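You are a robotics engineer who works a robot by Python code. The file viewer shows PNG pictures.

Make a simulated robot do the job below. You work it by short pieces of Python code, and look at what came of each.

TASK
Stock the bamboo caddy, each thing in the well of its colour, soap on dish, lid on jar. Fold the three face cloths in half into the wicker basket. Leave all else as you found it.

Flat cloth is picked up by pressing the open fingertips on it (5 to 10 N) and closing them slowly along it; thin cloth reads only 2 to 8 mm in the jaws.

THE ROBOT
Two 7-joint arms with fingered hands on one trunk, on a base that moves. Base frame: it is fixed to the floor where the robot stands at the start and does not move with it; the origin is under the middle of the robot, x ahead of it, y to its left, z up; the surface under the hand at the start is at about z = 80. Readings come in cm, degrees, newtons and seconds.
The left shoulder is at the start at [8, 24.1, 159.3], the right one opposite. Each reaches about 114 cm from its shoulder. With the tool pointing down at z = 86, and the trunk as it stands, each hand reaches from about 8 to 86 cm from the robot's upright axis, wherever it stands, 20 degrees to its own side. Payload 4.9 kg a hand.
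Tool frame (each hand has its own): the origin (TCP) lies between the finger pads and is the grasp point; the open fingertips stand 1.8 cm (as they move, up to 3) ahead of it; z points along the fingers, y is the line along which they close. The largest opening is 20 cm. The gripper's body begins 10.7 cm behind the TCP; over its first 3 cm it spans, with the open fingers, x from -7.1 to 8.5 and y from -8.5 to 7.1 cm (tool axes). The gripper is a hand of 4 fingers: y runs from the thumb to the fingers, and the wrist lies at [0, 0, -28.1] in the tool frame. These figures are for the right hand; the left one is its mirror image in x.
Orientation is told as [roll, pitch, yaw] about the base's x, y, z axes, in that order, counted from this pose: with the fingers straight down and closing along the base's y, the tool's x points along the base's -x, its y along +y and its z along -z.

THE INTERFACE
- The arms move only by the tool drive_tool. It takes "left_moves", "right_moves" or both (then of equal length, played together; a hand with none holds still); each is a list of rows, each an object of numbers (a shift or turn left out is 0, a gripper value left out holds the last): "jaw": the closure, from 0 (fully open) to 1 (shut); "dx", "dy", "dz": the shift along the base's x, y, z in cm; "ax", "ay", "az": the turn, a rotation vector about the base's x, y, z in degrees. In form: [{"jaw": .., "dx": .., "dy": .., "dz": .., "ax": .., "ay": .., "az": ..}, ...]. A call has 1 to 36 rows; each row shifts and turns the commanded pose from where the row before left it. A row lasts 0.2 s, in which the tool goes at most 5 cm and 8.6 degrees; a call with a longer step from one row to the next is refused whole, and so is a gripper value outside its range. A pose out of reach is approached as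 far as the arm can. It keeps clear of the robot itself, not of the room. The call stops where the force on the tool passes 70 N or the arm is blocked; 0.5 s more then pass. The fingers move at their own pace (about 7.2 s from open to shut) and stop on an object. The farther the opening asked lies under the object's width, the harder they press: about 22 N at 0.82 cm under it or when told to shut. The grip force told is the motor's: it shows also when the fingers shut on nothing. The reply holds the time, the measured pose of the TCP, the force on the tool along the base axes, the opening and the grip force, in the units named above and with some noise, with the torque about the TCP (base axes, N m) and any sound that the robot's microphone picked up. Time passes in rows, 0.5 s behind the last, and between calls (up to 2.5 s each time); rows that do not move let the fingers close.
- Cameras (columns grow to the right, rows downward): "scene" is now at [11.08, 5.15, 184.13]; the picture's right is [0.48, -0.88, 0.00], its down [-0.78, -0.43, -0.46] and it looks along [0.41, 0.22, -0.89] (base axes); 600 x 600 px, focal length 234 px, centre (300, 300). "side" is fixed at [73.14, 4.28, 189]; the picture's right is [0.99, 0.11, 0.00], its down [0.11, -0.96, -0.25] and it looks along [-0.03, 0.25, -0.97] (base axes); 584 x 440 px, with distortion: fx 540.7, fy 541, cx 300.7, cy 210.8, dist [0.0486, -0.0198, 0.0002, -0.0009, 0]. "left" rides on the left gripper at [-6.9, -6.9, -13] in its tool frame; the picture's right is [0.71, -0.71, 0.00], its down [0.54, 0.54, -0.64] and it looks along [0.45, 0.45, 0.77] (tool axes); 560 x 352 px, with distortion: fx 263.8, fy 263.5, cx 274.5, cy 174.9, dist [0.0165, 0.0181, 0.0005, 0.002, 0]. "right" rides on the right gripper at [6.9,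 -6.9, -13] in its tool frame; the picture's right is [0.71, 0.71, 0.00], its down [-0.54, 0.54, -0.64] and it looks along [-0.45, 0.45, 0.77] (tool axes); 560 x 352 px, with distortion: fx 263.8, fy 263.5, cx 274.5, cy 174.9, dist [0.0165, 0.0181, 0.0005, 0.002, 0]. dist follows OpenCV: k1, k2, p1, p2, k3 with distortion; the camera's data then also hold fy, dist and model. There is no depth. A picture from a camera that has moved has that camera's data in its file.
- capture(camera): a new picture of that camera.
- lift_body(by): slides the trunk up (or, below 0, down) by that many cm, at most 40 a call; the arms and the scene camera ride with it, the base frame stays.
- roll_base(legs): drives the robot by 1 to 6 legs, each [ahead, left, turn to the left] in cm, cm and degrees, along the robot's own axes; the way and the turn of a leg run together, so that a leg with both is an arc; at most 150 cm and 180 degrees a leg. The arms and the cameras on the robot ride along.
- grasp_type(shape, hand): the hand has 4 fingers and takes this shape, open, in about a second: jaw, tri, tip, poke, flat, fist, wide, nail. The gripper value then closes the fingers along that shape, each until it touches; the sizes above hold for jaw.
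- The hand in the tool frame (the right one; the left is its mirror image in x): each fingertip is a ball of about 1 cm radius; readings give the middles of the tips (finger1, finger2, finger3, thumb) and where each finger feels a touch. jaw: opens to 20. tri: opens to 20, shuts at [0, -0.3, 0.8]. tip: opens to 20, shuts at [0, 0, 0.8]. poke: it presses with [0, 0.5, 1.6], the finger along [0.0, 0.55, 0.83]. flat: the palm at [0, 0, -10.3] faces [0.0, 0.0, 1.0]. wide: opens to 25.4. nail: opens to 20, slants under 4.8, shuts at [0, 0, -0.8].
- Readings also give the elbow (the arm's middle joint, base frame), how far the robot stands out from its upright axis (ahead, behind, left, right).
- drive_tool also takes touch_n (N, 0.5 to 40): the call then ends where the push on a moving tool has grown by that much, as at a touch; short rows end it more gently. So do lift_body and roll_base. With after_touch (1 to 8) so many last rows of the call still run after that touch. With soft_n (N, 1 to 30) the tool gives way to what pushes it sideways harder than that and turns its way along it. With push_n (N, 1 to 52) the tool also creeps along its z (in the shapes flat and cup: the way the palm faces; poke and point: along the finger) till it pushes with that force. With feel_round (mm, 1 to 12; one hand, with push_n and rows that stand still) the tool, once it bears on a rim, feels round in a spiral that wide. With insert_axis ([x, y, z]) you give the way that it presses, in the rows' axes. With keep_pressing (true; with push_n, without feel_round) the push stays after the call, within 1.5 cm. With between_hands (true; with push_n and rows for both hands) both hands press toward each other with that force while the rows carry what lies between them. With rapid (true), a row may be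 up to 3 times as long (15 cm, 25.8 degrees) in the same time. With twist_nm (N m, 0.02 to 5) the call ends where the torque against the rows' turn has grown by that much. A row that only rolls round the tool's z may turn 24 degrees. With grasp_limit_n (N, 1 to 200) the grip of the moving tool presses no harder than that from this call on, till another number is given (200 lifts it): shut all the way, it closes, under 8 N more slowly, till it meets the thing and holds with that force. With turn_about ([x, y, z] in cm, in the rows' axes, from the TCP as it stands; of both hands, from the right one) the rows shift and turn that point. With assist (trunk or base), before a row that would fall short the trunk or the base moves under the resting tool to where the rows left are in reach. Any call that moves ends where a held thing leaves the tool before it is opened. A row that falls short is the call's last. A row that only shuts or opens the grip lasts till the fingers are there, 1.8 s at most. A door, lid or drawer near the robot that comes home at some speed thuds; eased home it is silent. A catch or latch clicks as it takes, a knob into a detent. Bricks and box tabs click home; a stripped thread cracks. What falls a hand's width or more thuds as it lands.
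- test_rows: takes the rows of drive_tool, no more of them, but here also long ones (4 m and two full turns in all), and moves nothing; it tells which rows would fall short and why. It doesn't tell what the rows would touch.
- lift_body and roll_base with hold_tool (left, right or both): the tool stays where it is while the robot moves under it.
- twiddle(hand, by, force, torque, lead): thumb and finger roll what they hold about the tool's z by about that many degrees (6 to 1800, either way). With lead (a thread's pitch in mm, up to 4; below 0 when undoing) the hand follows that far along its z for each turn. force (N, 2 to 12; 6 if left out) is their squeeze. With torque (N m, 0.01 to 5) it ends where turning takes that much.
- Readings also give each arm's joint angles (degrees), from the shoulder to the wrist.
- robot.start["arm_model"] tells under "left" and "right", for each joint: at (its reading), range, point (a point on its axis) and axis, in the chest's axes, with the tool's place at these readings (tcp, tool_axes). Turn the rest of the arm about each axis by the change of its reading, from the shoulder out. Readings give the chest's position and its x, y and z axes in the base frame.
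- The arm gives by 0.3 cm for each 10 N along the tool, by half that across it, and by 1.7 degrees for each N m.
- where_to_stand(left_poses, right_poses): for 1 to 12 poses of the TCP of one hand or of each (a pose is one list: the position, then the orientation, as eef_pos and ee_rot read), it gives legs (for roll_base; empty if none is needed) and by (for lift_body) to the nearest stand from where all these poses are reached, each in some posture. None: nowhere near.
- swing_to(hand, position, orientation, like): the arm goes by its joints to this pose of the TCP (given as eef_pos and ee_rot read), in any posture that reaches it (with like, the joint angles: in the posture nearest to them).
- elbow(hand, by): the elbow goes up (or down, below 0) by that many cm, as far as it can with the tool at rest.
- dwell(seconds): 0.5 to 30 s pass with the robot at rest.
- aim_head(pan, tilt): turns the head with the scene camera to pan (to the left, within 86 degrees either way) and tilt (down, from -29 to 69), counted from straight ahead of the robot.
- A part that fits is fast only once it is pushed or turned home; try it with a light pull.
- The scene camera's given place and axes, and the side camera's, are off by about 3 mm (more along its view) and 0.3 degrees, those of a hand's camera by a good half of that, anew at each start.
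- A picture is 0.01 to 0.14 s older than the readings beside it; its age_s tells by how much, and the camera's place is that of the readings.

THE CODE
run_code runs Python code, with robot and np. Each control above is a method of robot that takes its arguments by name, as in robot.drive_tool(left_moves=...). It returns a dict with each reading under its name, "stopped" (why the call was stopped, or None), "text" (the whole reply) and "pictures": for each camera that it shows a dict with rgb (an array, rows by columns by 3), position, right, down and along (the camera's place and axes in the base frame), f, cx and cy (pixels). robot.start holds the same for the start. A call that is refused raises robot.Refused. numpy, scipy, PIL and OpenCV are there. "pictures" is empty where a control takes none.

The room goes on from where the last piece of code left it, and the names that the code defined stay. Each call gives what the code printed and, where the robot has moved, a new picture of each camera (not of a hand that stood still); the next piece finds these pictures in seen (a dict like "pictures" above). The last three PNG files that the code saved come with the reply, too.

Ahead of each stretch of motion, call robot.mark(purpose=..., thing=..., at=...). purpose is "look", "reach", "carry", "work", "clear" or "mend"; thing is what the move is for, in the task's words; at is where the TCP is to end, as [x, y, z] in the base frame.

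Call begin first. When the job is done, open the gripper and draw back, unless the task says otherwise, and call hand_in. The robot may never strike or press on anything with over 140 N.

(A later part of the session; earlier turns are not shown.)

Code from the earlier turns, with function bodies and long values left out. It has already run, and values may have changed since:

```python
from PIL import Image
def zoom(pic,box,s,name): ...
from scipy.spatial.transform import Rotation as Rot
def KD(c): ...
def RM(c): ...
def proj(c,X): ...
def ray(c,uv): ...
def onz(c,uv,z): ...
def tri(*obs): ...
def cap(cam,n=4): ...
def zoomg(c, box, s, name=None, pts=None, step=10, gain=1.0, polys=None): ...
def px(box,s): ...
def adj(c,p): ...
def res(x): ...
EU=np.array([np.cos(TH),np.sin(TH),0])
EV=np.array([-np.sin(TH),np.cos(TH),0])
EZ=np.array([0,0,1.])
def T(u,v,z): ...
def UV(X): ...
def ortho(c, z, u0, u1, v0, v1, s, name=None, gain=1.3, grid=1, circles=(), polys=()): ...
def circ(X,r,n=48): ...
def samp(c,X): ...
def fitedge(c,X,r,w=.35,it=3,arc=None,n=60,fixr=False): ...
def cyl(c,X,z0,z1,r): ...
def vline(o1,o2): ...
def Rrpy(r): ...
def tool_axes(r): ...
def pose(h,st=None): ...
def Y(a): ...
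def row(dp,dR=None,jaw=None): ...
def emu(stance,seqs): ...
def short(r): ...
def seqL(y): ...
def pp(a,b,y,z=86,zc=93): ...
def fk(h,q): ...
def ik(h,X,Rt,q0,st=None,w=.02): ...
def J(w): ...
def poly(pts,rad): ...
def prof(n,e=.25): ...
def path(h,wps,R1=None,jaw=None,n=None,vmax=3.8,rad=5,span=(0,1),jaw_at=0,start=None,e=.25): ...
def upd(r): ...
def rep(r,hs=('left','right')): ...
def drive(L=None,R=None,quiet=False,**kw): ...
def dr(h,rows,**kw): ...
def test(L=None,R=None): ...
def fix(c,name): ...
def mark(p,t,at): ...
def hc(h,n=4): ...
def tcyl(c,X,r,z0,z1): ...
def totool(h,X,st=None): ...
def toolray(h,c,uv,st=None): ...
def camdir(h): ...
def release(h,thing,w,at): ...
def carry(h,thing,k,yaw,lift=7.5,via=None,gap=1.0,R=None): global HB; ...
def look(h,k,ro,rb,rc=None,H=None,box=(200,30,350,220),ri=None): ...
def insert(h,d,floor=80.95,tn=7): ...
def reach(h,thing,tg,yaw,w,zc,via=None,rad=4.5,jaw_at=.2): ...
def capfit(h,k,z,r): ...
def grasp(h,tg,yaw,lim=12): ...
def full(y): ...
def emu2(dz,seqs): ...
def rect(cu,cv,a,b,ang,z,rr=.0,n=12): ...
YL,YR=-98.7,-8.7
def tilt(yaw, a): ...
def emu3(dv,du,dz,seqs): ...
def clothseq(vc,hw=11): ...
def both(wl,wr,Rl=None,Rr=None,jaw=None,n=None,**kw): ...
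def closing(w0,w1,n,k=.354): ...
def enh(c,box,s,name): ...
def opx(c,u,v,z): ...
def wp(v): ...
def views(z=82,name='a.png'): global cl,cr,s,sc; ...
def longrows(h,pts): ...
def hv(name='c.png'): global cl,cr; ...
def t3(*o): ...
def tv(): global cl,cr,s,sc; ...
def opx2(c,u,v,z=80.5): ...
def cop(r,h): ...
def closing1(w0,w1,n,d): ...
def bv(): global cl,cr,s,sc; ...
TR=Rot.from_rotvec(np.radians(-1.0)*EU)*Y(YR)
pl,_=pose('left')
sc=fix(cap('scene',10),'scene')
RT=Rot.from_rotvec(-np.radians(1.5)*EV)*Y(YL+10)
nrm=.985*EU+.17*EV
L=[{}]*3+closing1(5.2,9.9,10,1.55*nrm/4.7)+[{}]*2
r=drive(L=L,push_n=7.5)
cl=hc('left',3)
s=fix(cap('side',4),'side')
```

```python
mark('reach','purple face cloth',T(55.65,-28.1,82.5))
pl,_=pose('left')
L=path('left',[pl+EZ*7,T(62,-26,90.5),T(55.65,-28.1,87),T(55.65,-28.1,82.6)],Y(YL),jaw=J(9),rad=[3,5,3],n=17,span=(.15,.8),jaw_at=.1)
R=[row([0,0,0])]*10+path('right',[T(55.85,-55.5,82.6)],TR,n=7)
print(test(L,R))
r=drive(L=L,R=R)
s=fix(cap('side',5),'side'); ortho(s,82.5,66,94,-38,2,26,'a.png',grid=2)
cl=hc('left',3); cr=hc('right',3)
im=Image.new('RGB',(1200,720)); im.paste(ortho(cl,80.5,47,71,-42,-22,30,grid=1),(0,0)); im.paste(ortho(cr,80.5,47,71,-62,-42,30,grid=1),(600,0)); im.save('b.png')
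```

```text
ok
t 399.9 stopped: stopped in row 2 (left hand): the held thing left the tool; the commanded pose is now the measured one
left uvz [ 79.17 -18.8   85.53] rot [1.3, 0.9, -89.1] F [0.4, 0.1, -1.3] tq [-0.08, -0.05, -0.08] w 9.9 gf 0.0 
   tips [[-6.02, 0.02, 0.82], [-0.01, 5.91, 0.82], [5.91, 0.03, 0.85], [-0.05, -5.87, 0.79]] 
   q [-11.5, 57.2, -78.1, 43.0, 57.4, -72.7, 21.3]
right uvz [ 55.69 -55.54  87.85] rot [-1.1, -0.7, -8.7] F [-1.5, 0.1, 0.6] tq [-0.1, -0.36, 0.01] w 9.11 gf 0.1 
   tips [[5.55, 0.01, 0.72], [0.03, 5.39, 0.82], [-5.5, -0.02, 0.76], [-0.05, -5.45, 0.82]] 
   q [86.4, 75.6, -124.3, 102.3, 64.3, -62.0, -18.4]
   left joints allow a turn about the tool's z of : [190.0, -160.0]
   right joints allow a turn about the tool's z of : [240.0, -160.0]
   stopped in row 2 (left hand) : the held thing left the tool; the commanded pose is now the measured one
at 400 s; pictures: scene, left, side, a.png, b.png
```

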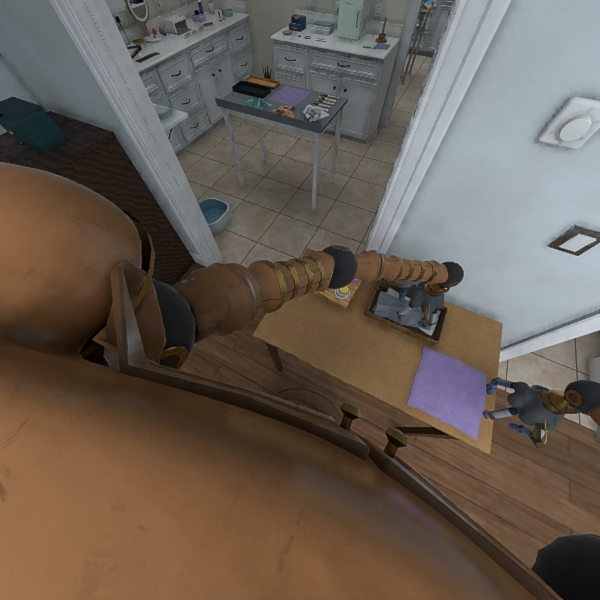

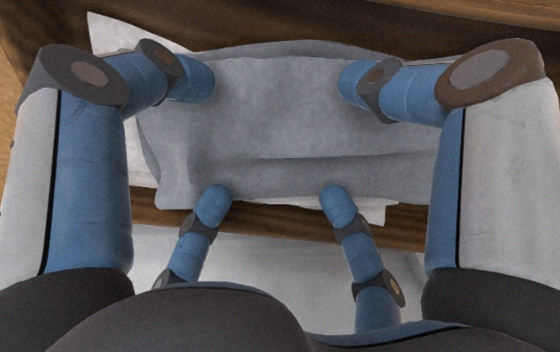

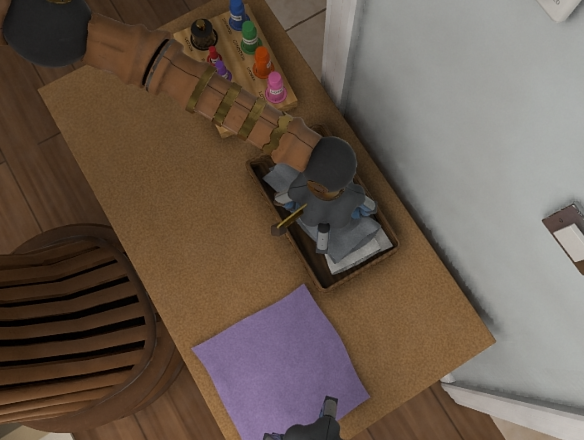

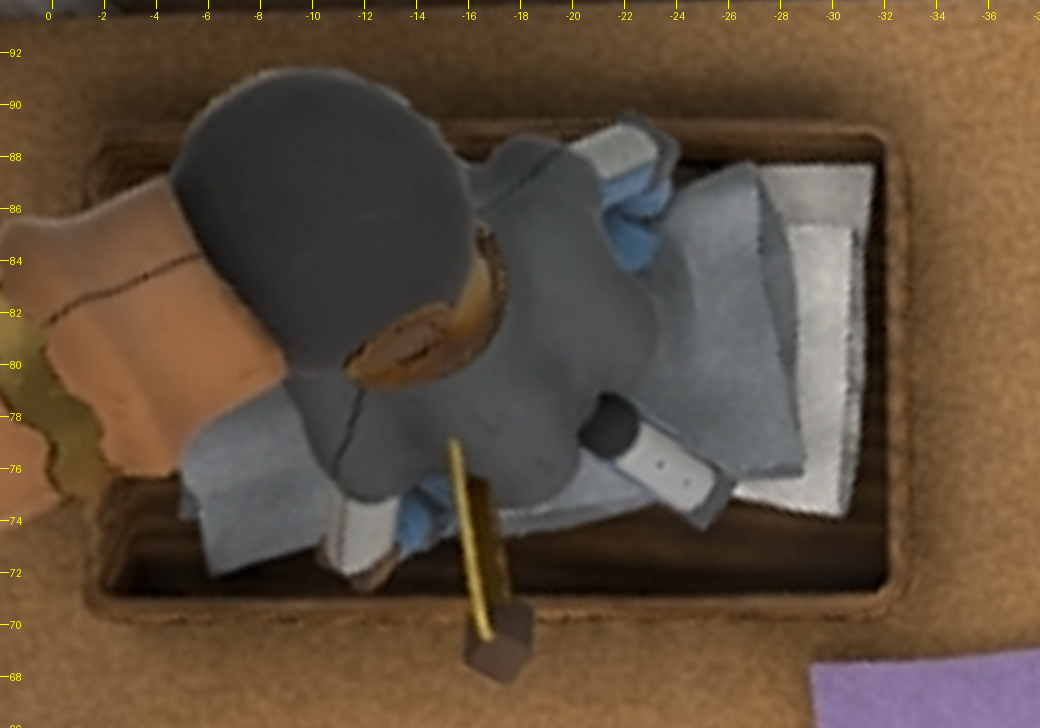

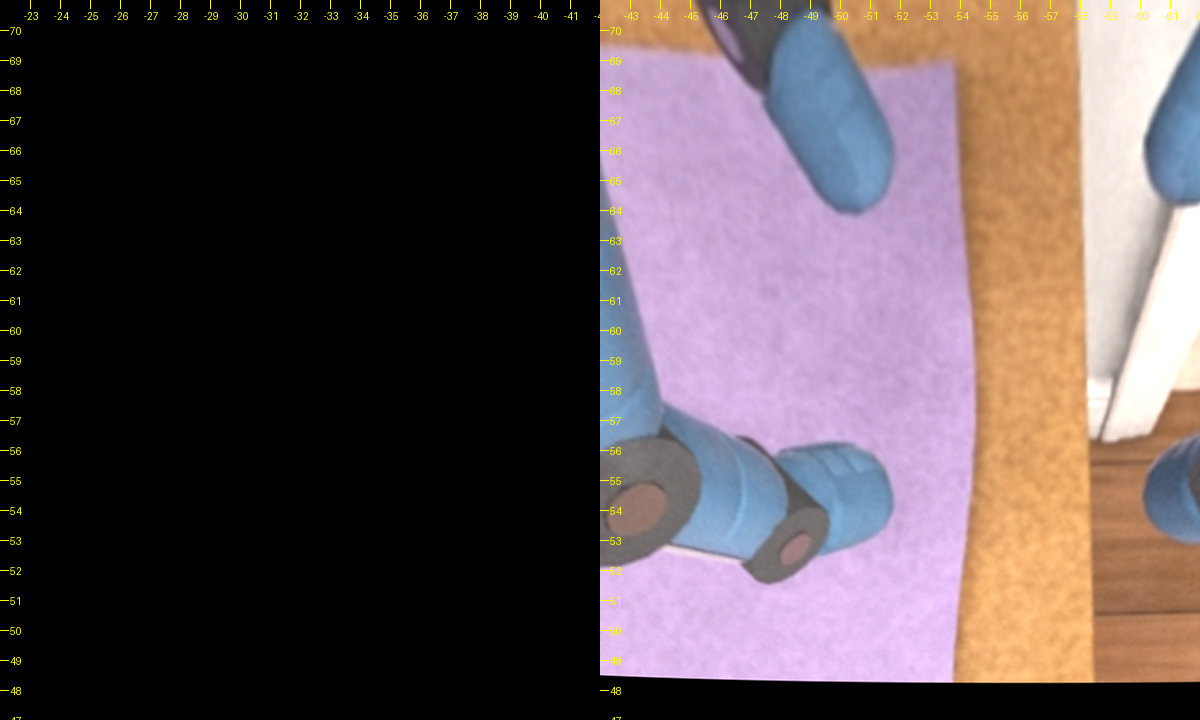

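```python
mark('reach','purple face cloth',T(55.65,-28.1,82.5))
pl,_=pose('left')
L=path('left',[pl+EZ*5.2,T(62,-26,90.5),T(55.65,-28.1,87),T(55.65,-28.1,82.6)],Y(YL),jaw=J(9),rad=[3,5,3],n=16,span=(.12,.8),jaw_at=.08)
R=[row([0,0,0])]*9+path('right',[T(55.85,-55.5,82.6)],TR,n=7)
r=drive(L=L,R=R)
s=fix(cap('side',5),'side'); ortho(s,82.5,66,94,-38,2,26,'a.png',grid=2)
cl=hc('left',3); cr=hc('right',3)
im=Image.new('RGB',(1200,720)); im.paste(ortho(cl,80.5,47,71,-42,-22,30,grid=1),(0,0)); im.paste(ortho(cr,80.5,47,71,-62,-42,30,grid=1),(600,0)); im.save('b.png')
```

```text
t 403.6 stopped: None
left uvz [ 55.6  -28.05  82.65] rot [0.0, 0.1, -98.5] F [1.7, -0.3, 0.1] tq [0.0, 0.24, 0.06] w 9.02 gf 0.0 
   tips [[-5.42, 0.05, 0.8], [0.03, 5.37, 0.85], [5.55, -0.03, 0.83], [0.07, -5.48, 0.75]] 
   q [-13.4, 48.2, -85.3, 68.6, 48.8, -79.1, 40.2]
right uvz [ 55.85 -55.44  82.59] rot [-0.6, -0.7, -8.7] F [-1.7, -0.4, 1.8] tq [0.08, -0.48, 0.0] w 9.11 gf 0.1 
   tips [[5.55, 0.01, 0.72], [0.03, 5.39, 0.82], [-5.5, -0.02, 0.76], [-0.05, -5.45, 0.82]] 
   q [85.2, 71.0, -126.1, 96.1, 62.0, -58.9, -20.3]
   left joints allow a turn about the tool's z of : [220.0, -150.0]
   right joints allow a turn about the tool's z of : [240.0, -160.0]
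at 404 s; pictures: scene, right, left, side, a.png, b.png
```

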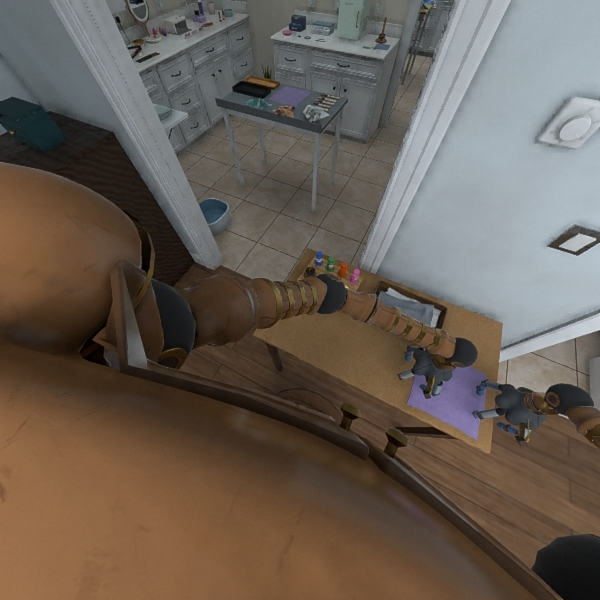

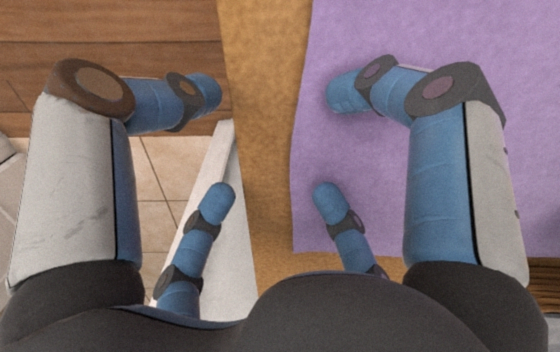

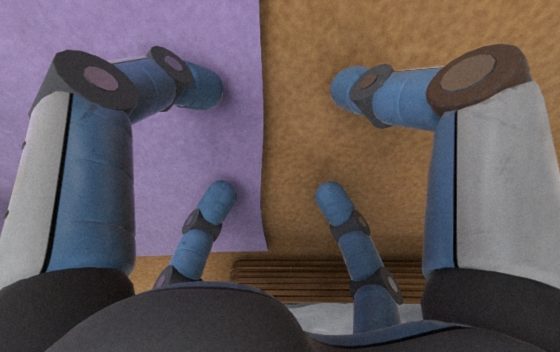

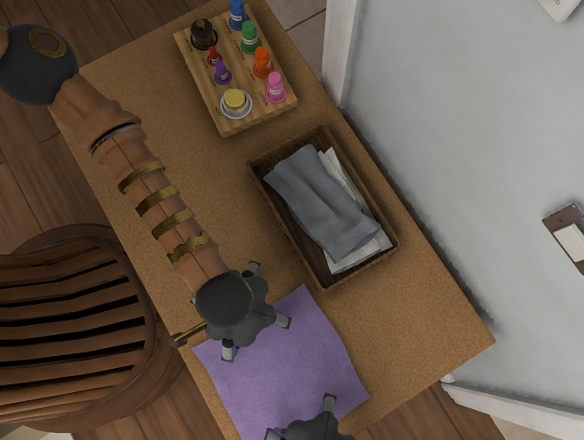

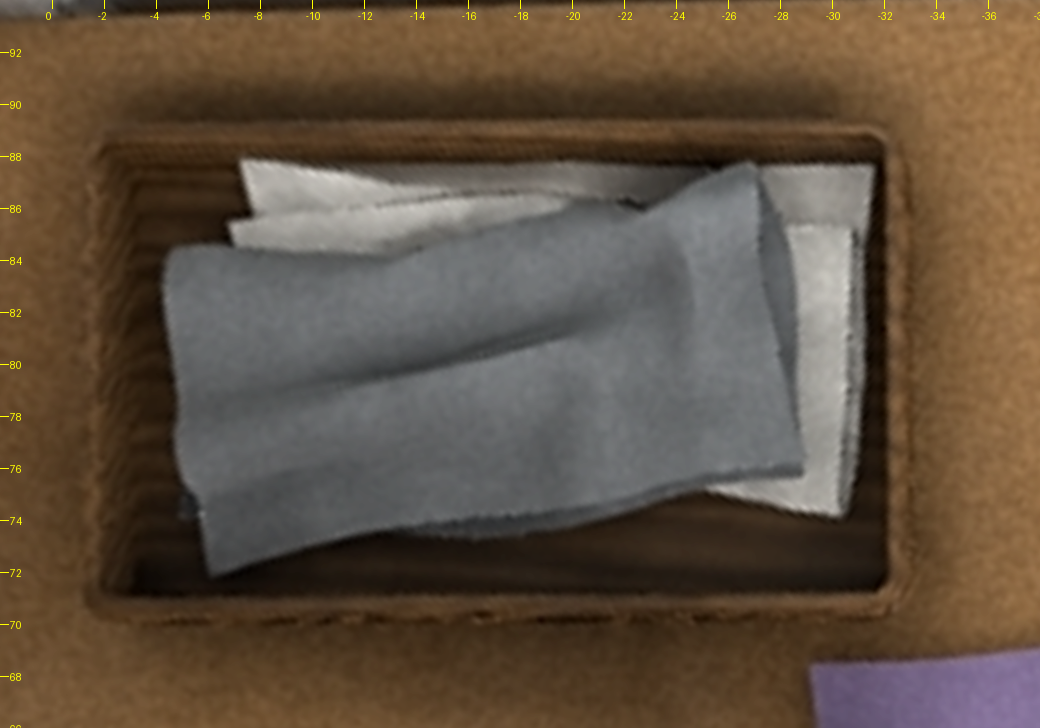

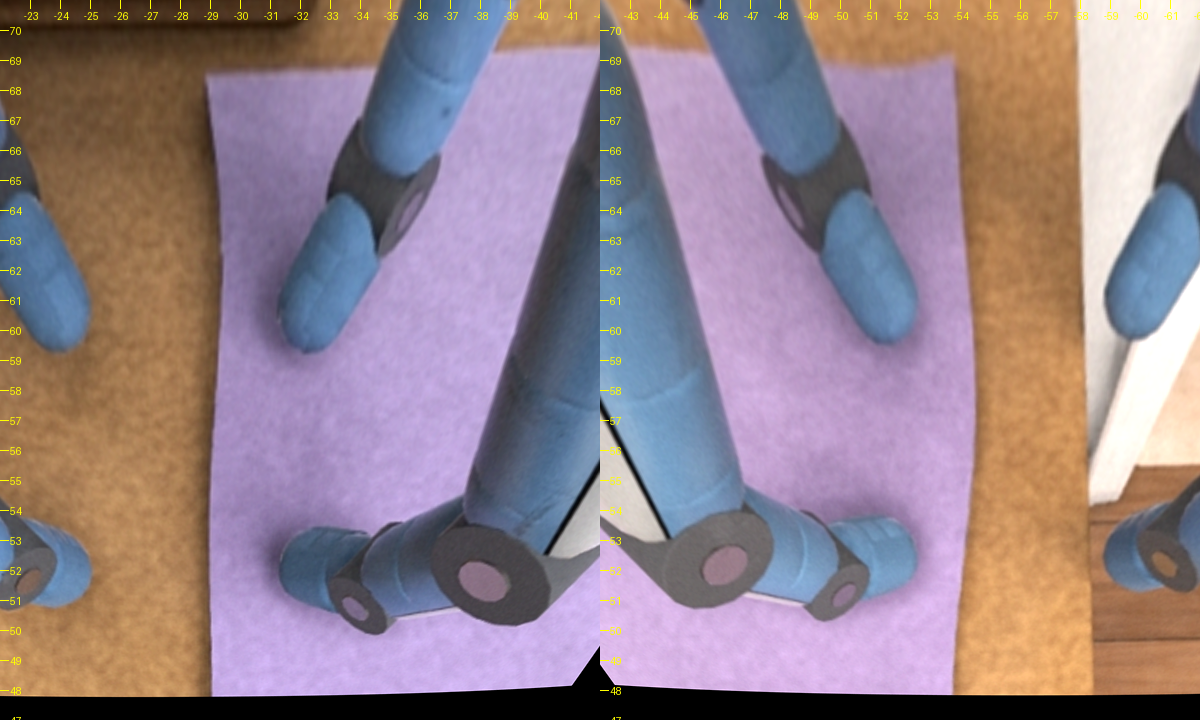

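```python
mark('work','purple face cloth',T(55.65,-30.5,82.1))
r=drive(L=[row([0,0,-.3])]+[{}]*7,R=[row([0,0,-.25])]+[{}]*7,push_n=8)
print('cop',cop(r,'left'),cop(r,'right'))
L=closing1(9,1.6,15,-.34*EV)+[{'jaw':1.0}]*3
R=closing1(9,1.6,15,.34*EV)+[{'jaw':1.0}]*3
r=drive(L=L,R=R,push_n=8)
hv()
s=fix(cap('side',3),'side'); ortho(s,80.5,40,72,-58,-24,28,'a.png',grid=2)
sc=fix(cap('scene',6),'scene'); ortho(sc,80.5,40,72,-58,-24,28,'b.png',grid=2)
```

```text
t 405.7 stopped: None
left uvz [ 55.62 -28.1   82.11] rot [0.4, -0.5, -98.6] F [0.3, 2.4, 9.0] tq [-0.52, 0.28, 0.04] w 9.02 gf 0.0 
   tips [[-5.42, 0.05, 0.8], [0.03, 5.37, 0.85], [5.55, -0.03, 0.83], [0.07, -5.48, 0.75]] 
   q [-13.5, 47.7, -85.0, 67.7, 48.7, -78.0, 39.4]
right uvz [ 55.88 -55.5   82.18] rot [-0.3, -0.4, -8.7] F [-3.1, -0.9, 8.4] tq [0.3, -0.52, -0.02] w 9.11 gf 0.0 
   tips [[5.55, 0.01, 0.72], [-0.06, 5.49, 0.78], [-5.5, -0.02, 0.76], [-0.05, -5.45, 0.82]] 
   q [85.1, 70.5, -126.0, 95.0, 62.6, -58.5, -21.4]
   left_mean force : [0.98, 1.37, 7.55]
   right_mean force : [-2.31, 0.26, 5.96]
   left joints allow a turn about the tool's z of : [220.0, -150.0]
   right joints allow a turn about the tool's z of : [240.0, -160.0]
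cop [-5.9 -2.8] [ 7.1 -0.8]
t 410.7 stopped: None
left uvz [ 55.59 -30.69  81.64] rot [0.0, 0.0, -98.5] F [-4.2, -1.1, 9.3] tq [0.14, -0.34, 0.08] w 2.42 gf 22.3 
   tips [[-1.27, -0.02, 0.09], [-0.01, 1.5, 0.28], [0.18, 0.14, -0.21], [0.0, -1.24, 0.5]] 
   q [-19.3, 48.9, -82.3, 61.2, 49.9, -76.6, 38.5]
right uvz [ 55.89 -52.95  82.29] rot [-0.6, -0.8, -8.7] F [-0.9, 0.0, 8.9] tq [0.01, -0.6, -0.06] w 0.35 gf 22.1 
   tips [[1.24, -0.18, 0.54], [0.06, 1.61, 0.83], [-1.19, -0.06, 0.68], [0.0, -0.69, 0.79]] 
   q [84.5, 69.7, -126.3, 97.7, 59.8, -60.0, -17.2]
   left_mean force : [-3.97, -0.73, 9.24]
   right_mean force : [-2.53, -0.85, 8.48]
   left joints allow a turn about the tool's z of : [220.0, -150.0]
   right joints allow a turn about the tool's z of : [240.0, -170.0]
at 411 s; pictures: scene, right, left, side, c.png, a.png, b.png
```

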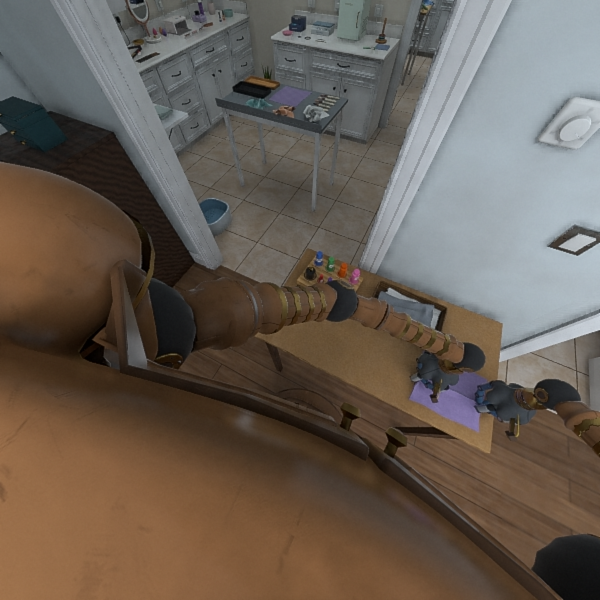

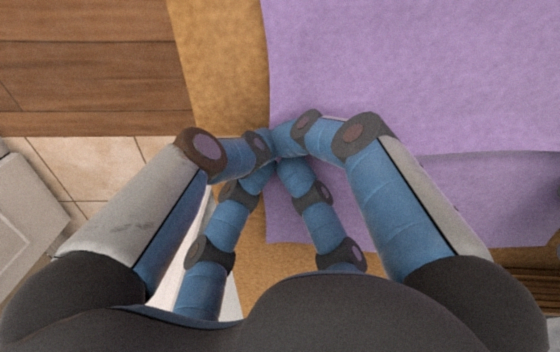

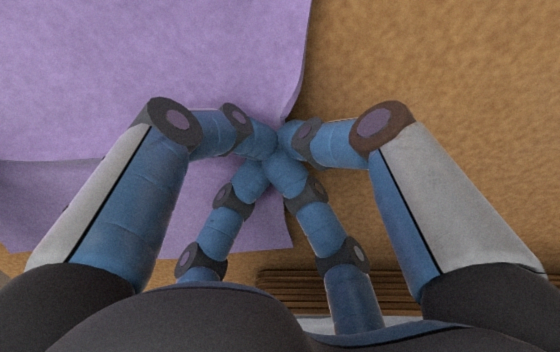

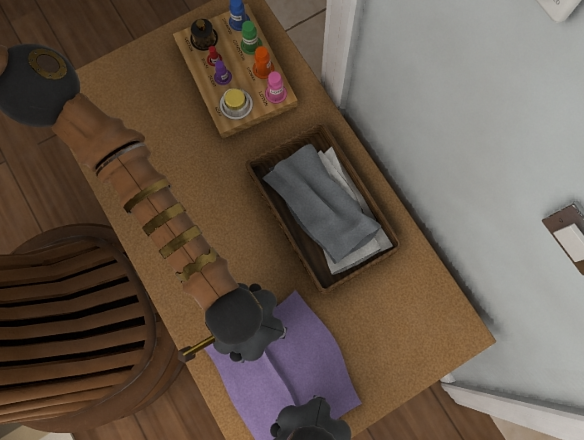

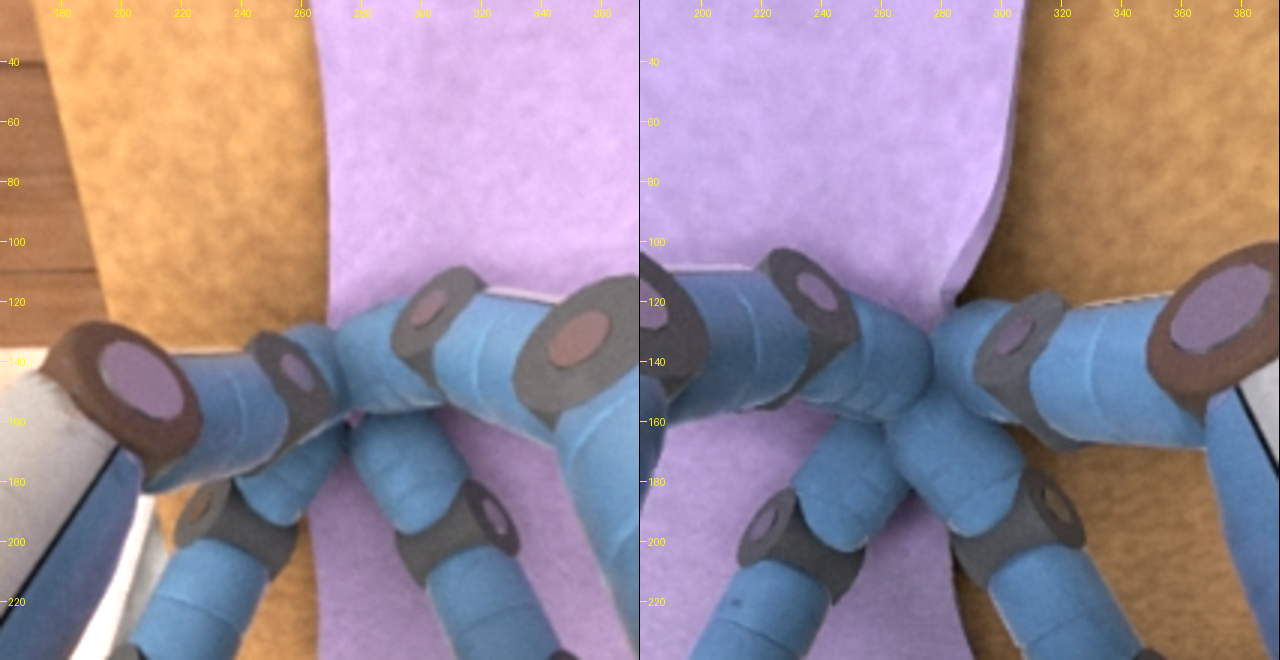

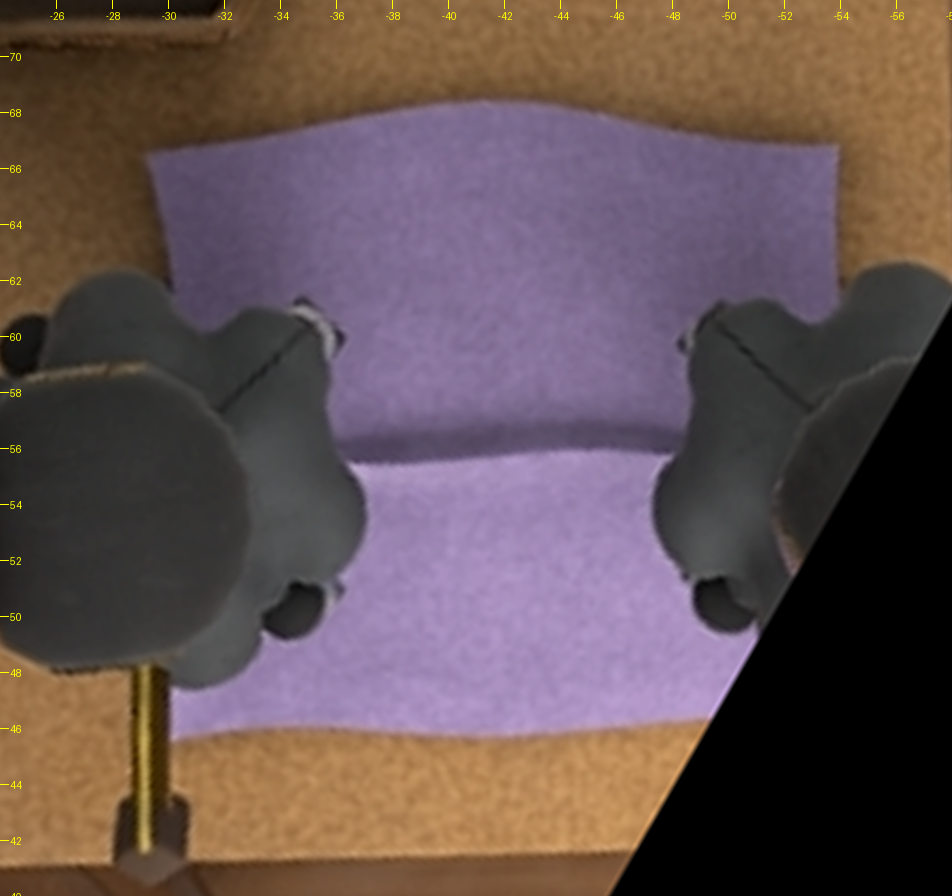

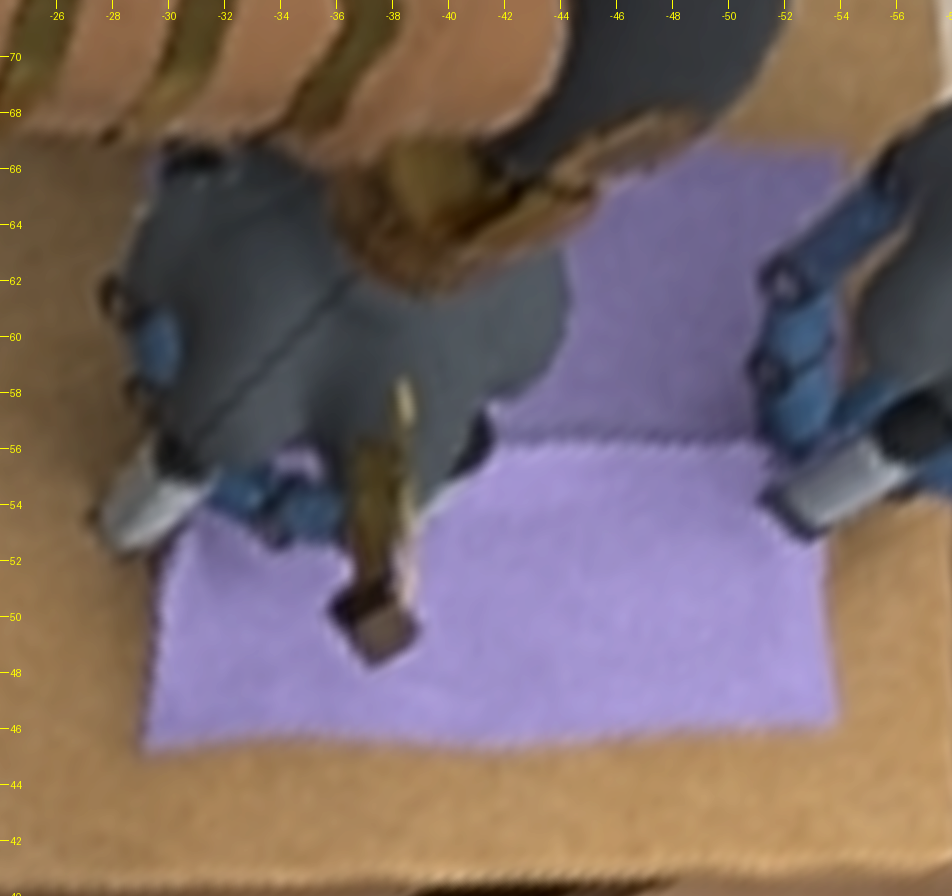

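```python
mark('carry','purple face cloth',T(55.7,-30,88.5))
L,R=both([T(55.65,-30.7,85),T(55.7,-30.3,88.5)],[T(55.85,-52.8,85.3),T(55.8,-52.2,88.5)],Y(YL),Y(YR),n=9,rad=2)
r=drive(L=L,R=R)
def gap(r,h):
    t=np.array(r[h+'_fingertips']); return np.linalg.norm(t[0]-t[1]).round(2)
print(gap(r,'left'),gap(r,'right'))
hv()
s=fix(cap('side',3),'side'); ortho(s,80.5,40,72,-58,-24,28,'a.png',grid=2)
```

```text
t 412.2 stopped: stopped in row 7 (left hand): the held thing left the tool; the commanded pose is now the measured one
left uvz [ 55.64 -30.45  86.14] rot [0.2, 0.1, -99.0] F [-0.1, 0.8, -1.8] tq [-0.28, -0.06, -0.07] w 1.76 gf 0.0 
   tips [[-2.1, -0.02, 0.68], [0.03, 2.08, 0.69], [1.09, 0.19, 0.62], [-0.06, -1.43, 0.76]] 
   q [-16.1, 49.9, -81.9, 68.9, 49.4, -82.2, 40.4]
right uvz [ 55.8  -52.47  86.41] rot [-0.4, -0.3, -8.8] F [-2.0, 0.3, 0.6] tq [-0.05, -0.54, -0.05] w 0.35 gf 21.8 
   tips [[1.24, -0.18, 0.54], [0.11, 1.47, 0.76], [-1.19, -0.06, 0.68], [0.0, -0.69, 0.79]] 
   q [85.8, 72.7, -124.3, 103.0, 61.8, -63.1, -16.0]
   left joints allow a turn about the tool's z of : [220.0, -150.0]
   right joints allow a turn about the tool's z of : [240.0, -170.0]
   stopped in row 7 (left hand) : the held thing left the tool; the commanded pose is now the measured one
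2.99 2.01
at 413 s; pictures: scene, right, left, side, c.png, a.png
```

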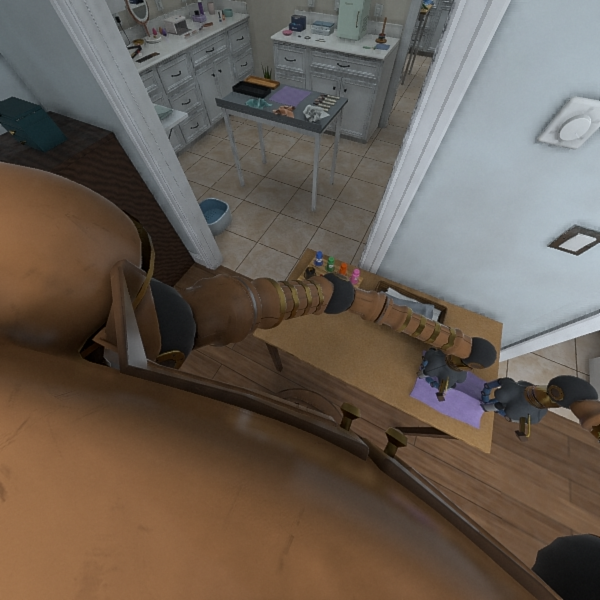

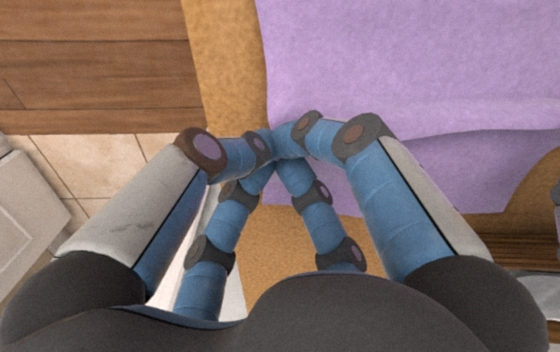

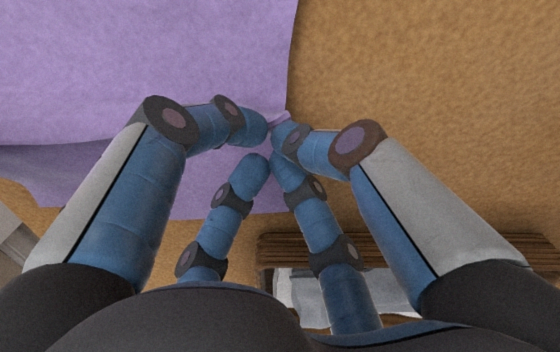

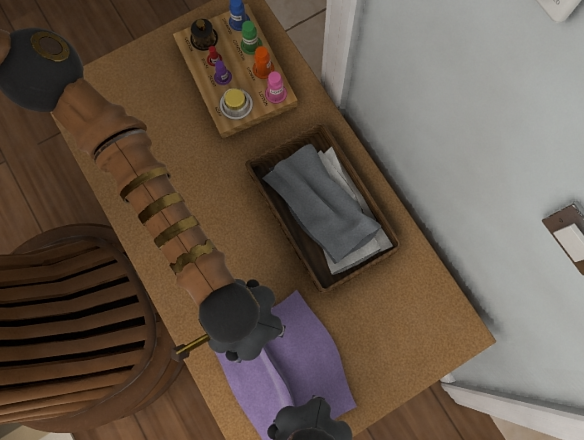

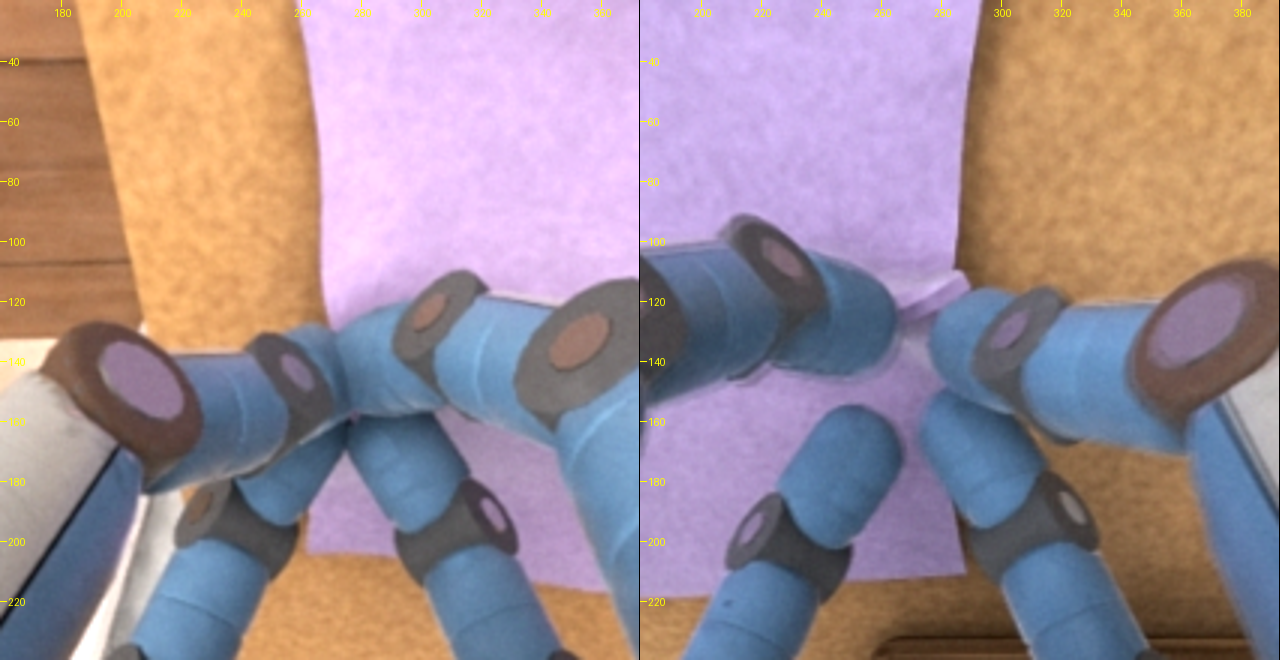

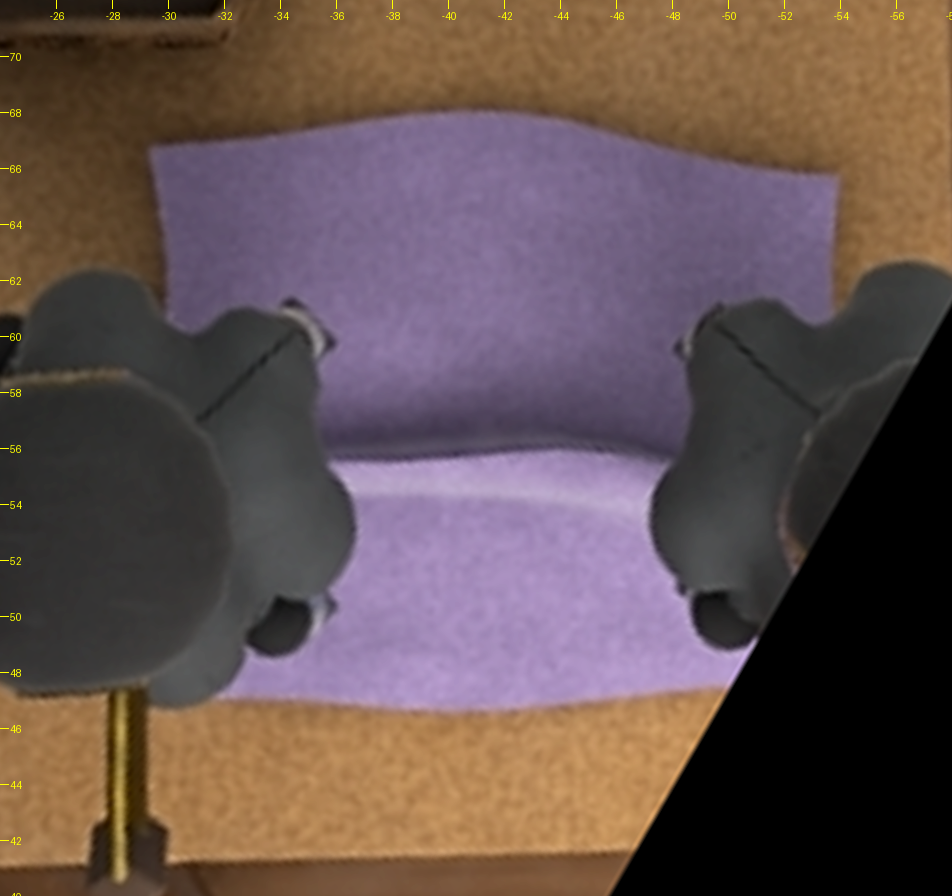

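```python
mark('mend','purple face cloth',T(55.3,-29.2,82.6))
L=[row([0,0,0],None,J(7.5))]*2
pl,_=pose('left')
L=path('left',[T(55.4,-29.3,85.6)],Y(YL),jaw=J(7.5),n=8)
r=drive(L=L)
cl=hc('left',4); zoomg(cl,(100,0,420,230),3.5,'c.png',step=20,gain=1.3)
s=fix(cap('side',3),'side'); cr=hc('right',3); sc=fix(cap('scene',6),'scene')
ortho(cl,80.5,47,71,-44,-22,30,'a.png',grid=1)
zoomg(cr,(300,60,560,260),4,'b.png',step=20,gain=1.2)
```

```text
t 415.7 stopped: None
left uvz [ 55.45 -29.32  85.62] rot [0.1, 0.1, -99.0] F [0.6, -0.1, -0.6] tq [-0.08, 0.1, 0.07] w 7.59 gf 0.1 
   tips [[-4.69, 0.0, 0.76], [-0.01, 4.72, 0.77], [4.74, -0.01, 0.82], [-0.06, -4.71, 0.74]] 
   q [-14.3, 48.9, -82.6, 70.6, 48.5, -82.5, 40.4]
   left joints allow a turn about the tool's z of : [220.0, -150.0]
at 416 s; pictures: scene, left, side, c.png, a.png, b.png
```

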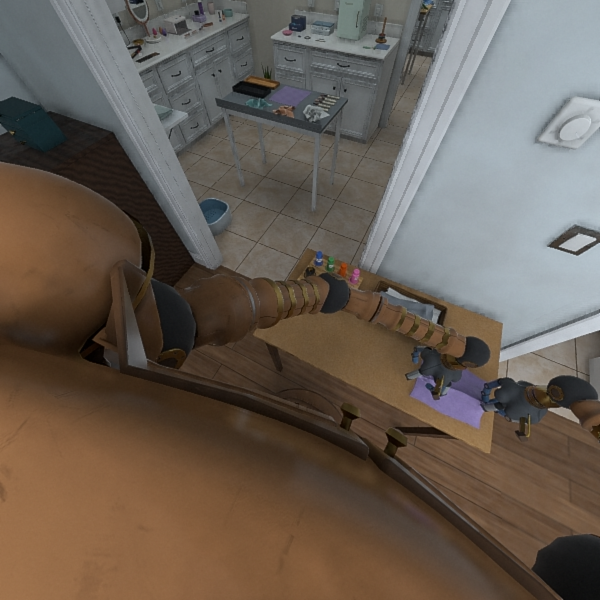

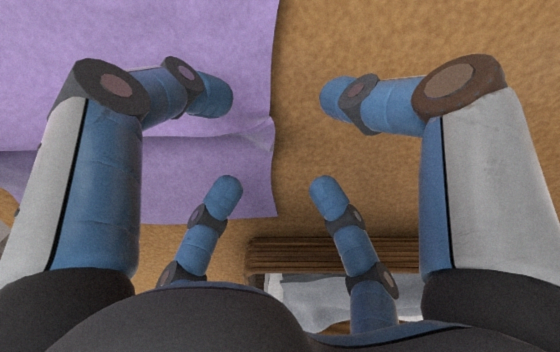

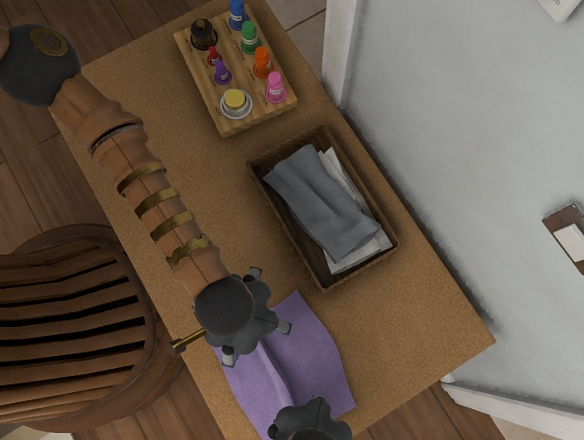

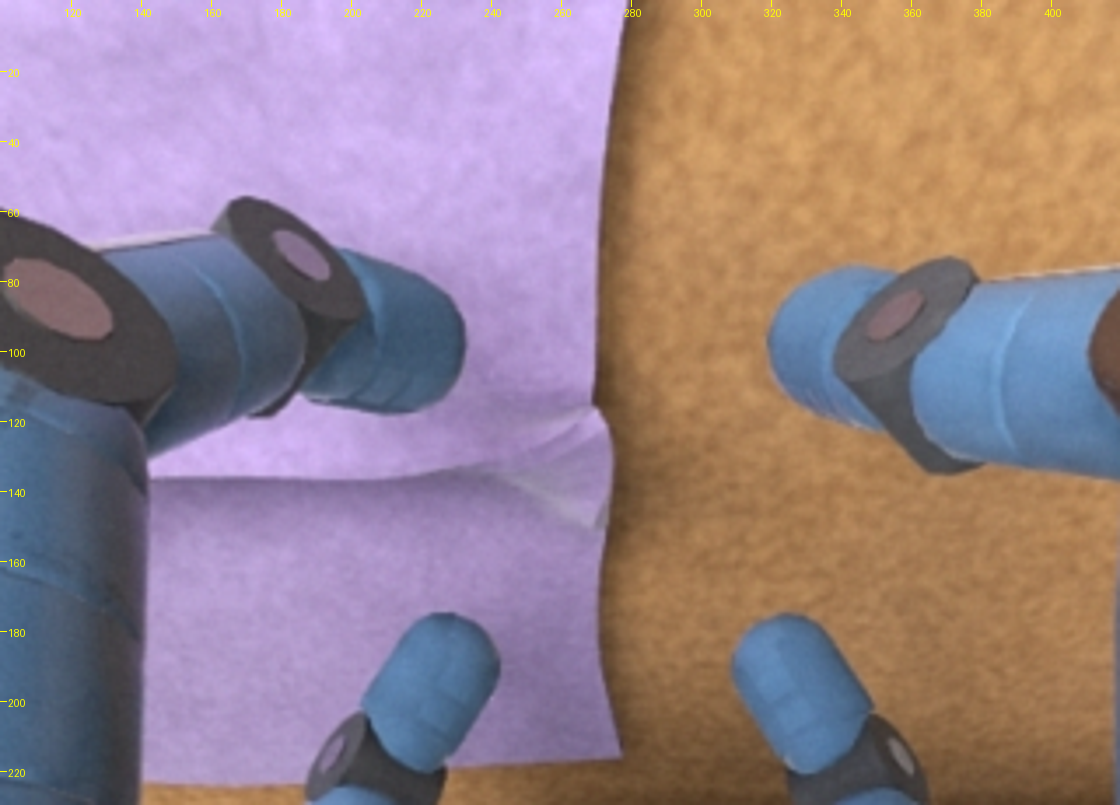

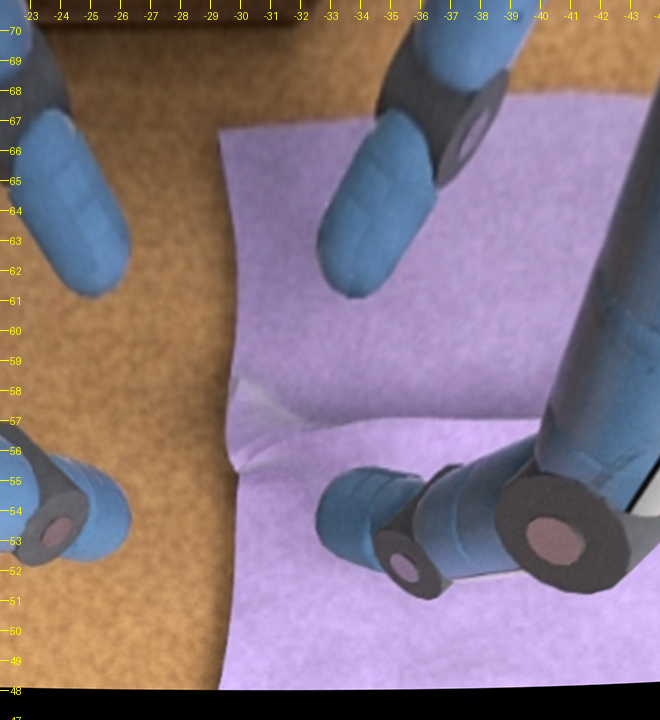

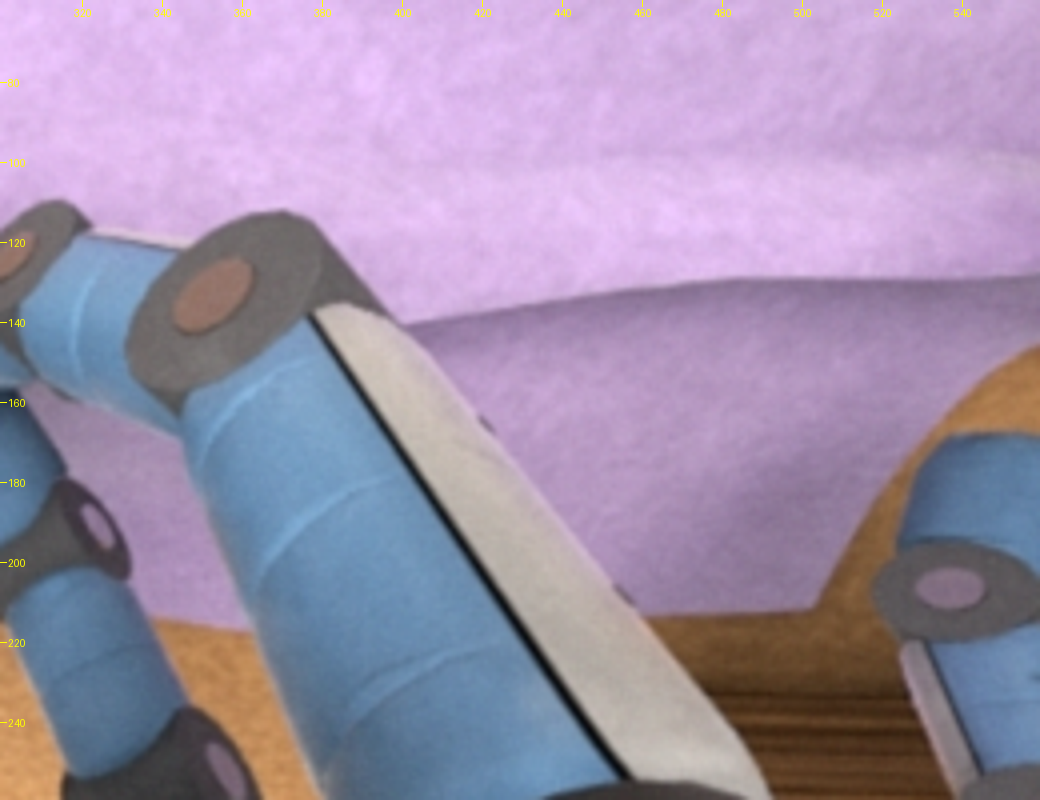

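```python
mark('mend','purple face cloth',T(55.45,-33.6,82.2))
TL=Rot.from_rotvec(np.radians(2.0)*EU)*Y(YL)
print('outer tip rise',(TL.apply(Y(YL).inv().apply(EV*3)))[2])
L=path('left',[T(55.45,-33.6,85.4),T(55.45,-33.6,82.45)],TL,jaw=J(6.5),n=9,rad=1.5)
R=path('right',[T(55.7,-51.6,85.8)],Y(YR),n=9)
r=drive(L=L,R=R)
r=drive(L=[{}]*6,push_n=4.5)
cl=hc('left',3); zoomg(cl,(100,0,420,230),3.5,'c.png',step=20,gain=1.3)
```

```text
outer tip rise 0.1046984901075029
t 418.0 stopped: None
left uvz [ 55.44 -33.54  82.41] rot [-1.3, 1.1, -98.5] F [-1.5, -1.9, -0.8] tq [0.22, -0.28, 0.03] w 6.53 gf 0.0 
   tips [[-4.15, 0.02, 0.8], [0.03, 4.23, 0.81], [4.27, 0.01, 0.79], [-0.01, -4.15, 0.86]] 
   q [-26.1, 50.5, -78.0, 54.5, 50.7, -77.7, 37.2]
right uvz [ 55.75 -51.57  85.9 ] rot [0.0, -0.3, -8.7] F [-0.7, -1.4, 0.3] tq [0.16, -0.3, -0.02] w 0.35 gf 21.5 
   tips [[1.24, -0.18, 0.54], [0.11, 1.47, 0.76], [-1.19, -0.06, 0.68], [0.0, -0.69, 0.79]] 
   q [85.8, 71.9, -124.6, 103.4, 60.8, -62.8, -15.2]
   left joints allow a turn about the tool's z of : [210.0, -140.0]
   right joints allow a turn about the tool's z of : [240.0, -170.0]
t 419.6 stopped: None
left uvz [ 55.43 -33.62  82.24] rot [-1.2, 1.4, -98.5] F [-3.3, -0.8, 5.2] tq [0.14, -0.51, -0.02] w 6.53 gf 0.0 
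   tips [[-4.15, 0.02, 0.8], [0.03, 4.23, 0.81], [4.27, 0.01, 0.79], [-0.01, -4.15, 0.86]] 
   q [-26.6, 50.5, -77.8, 53.8, 50.6, -77.5, 37.2]
   left_mean force : [-2.61, -2.29, 3.81]
   right_mean force : [-0.75, -1.33, 0.32]
   left joints allow a turn about the tool's z of : [210.0, -150.0]
at 420 s; pictures: scene, right, left, side, c.png
```

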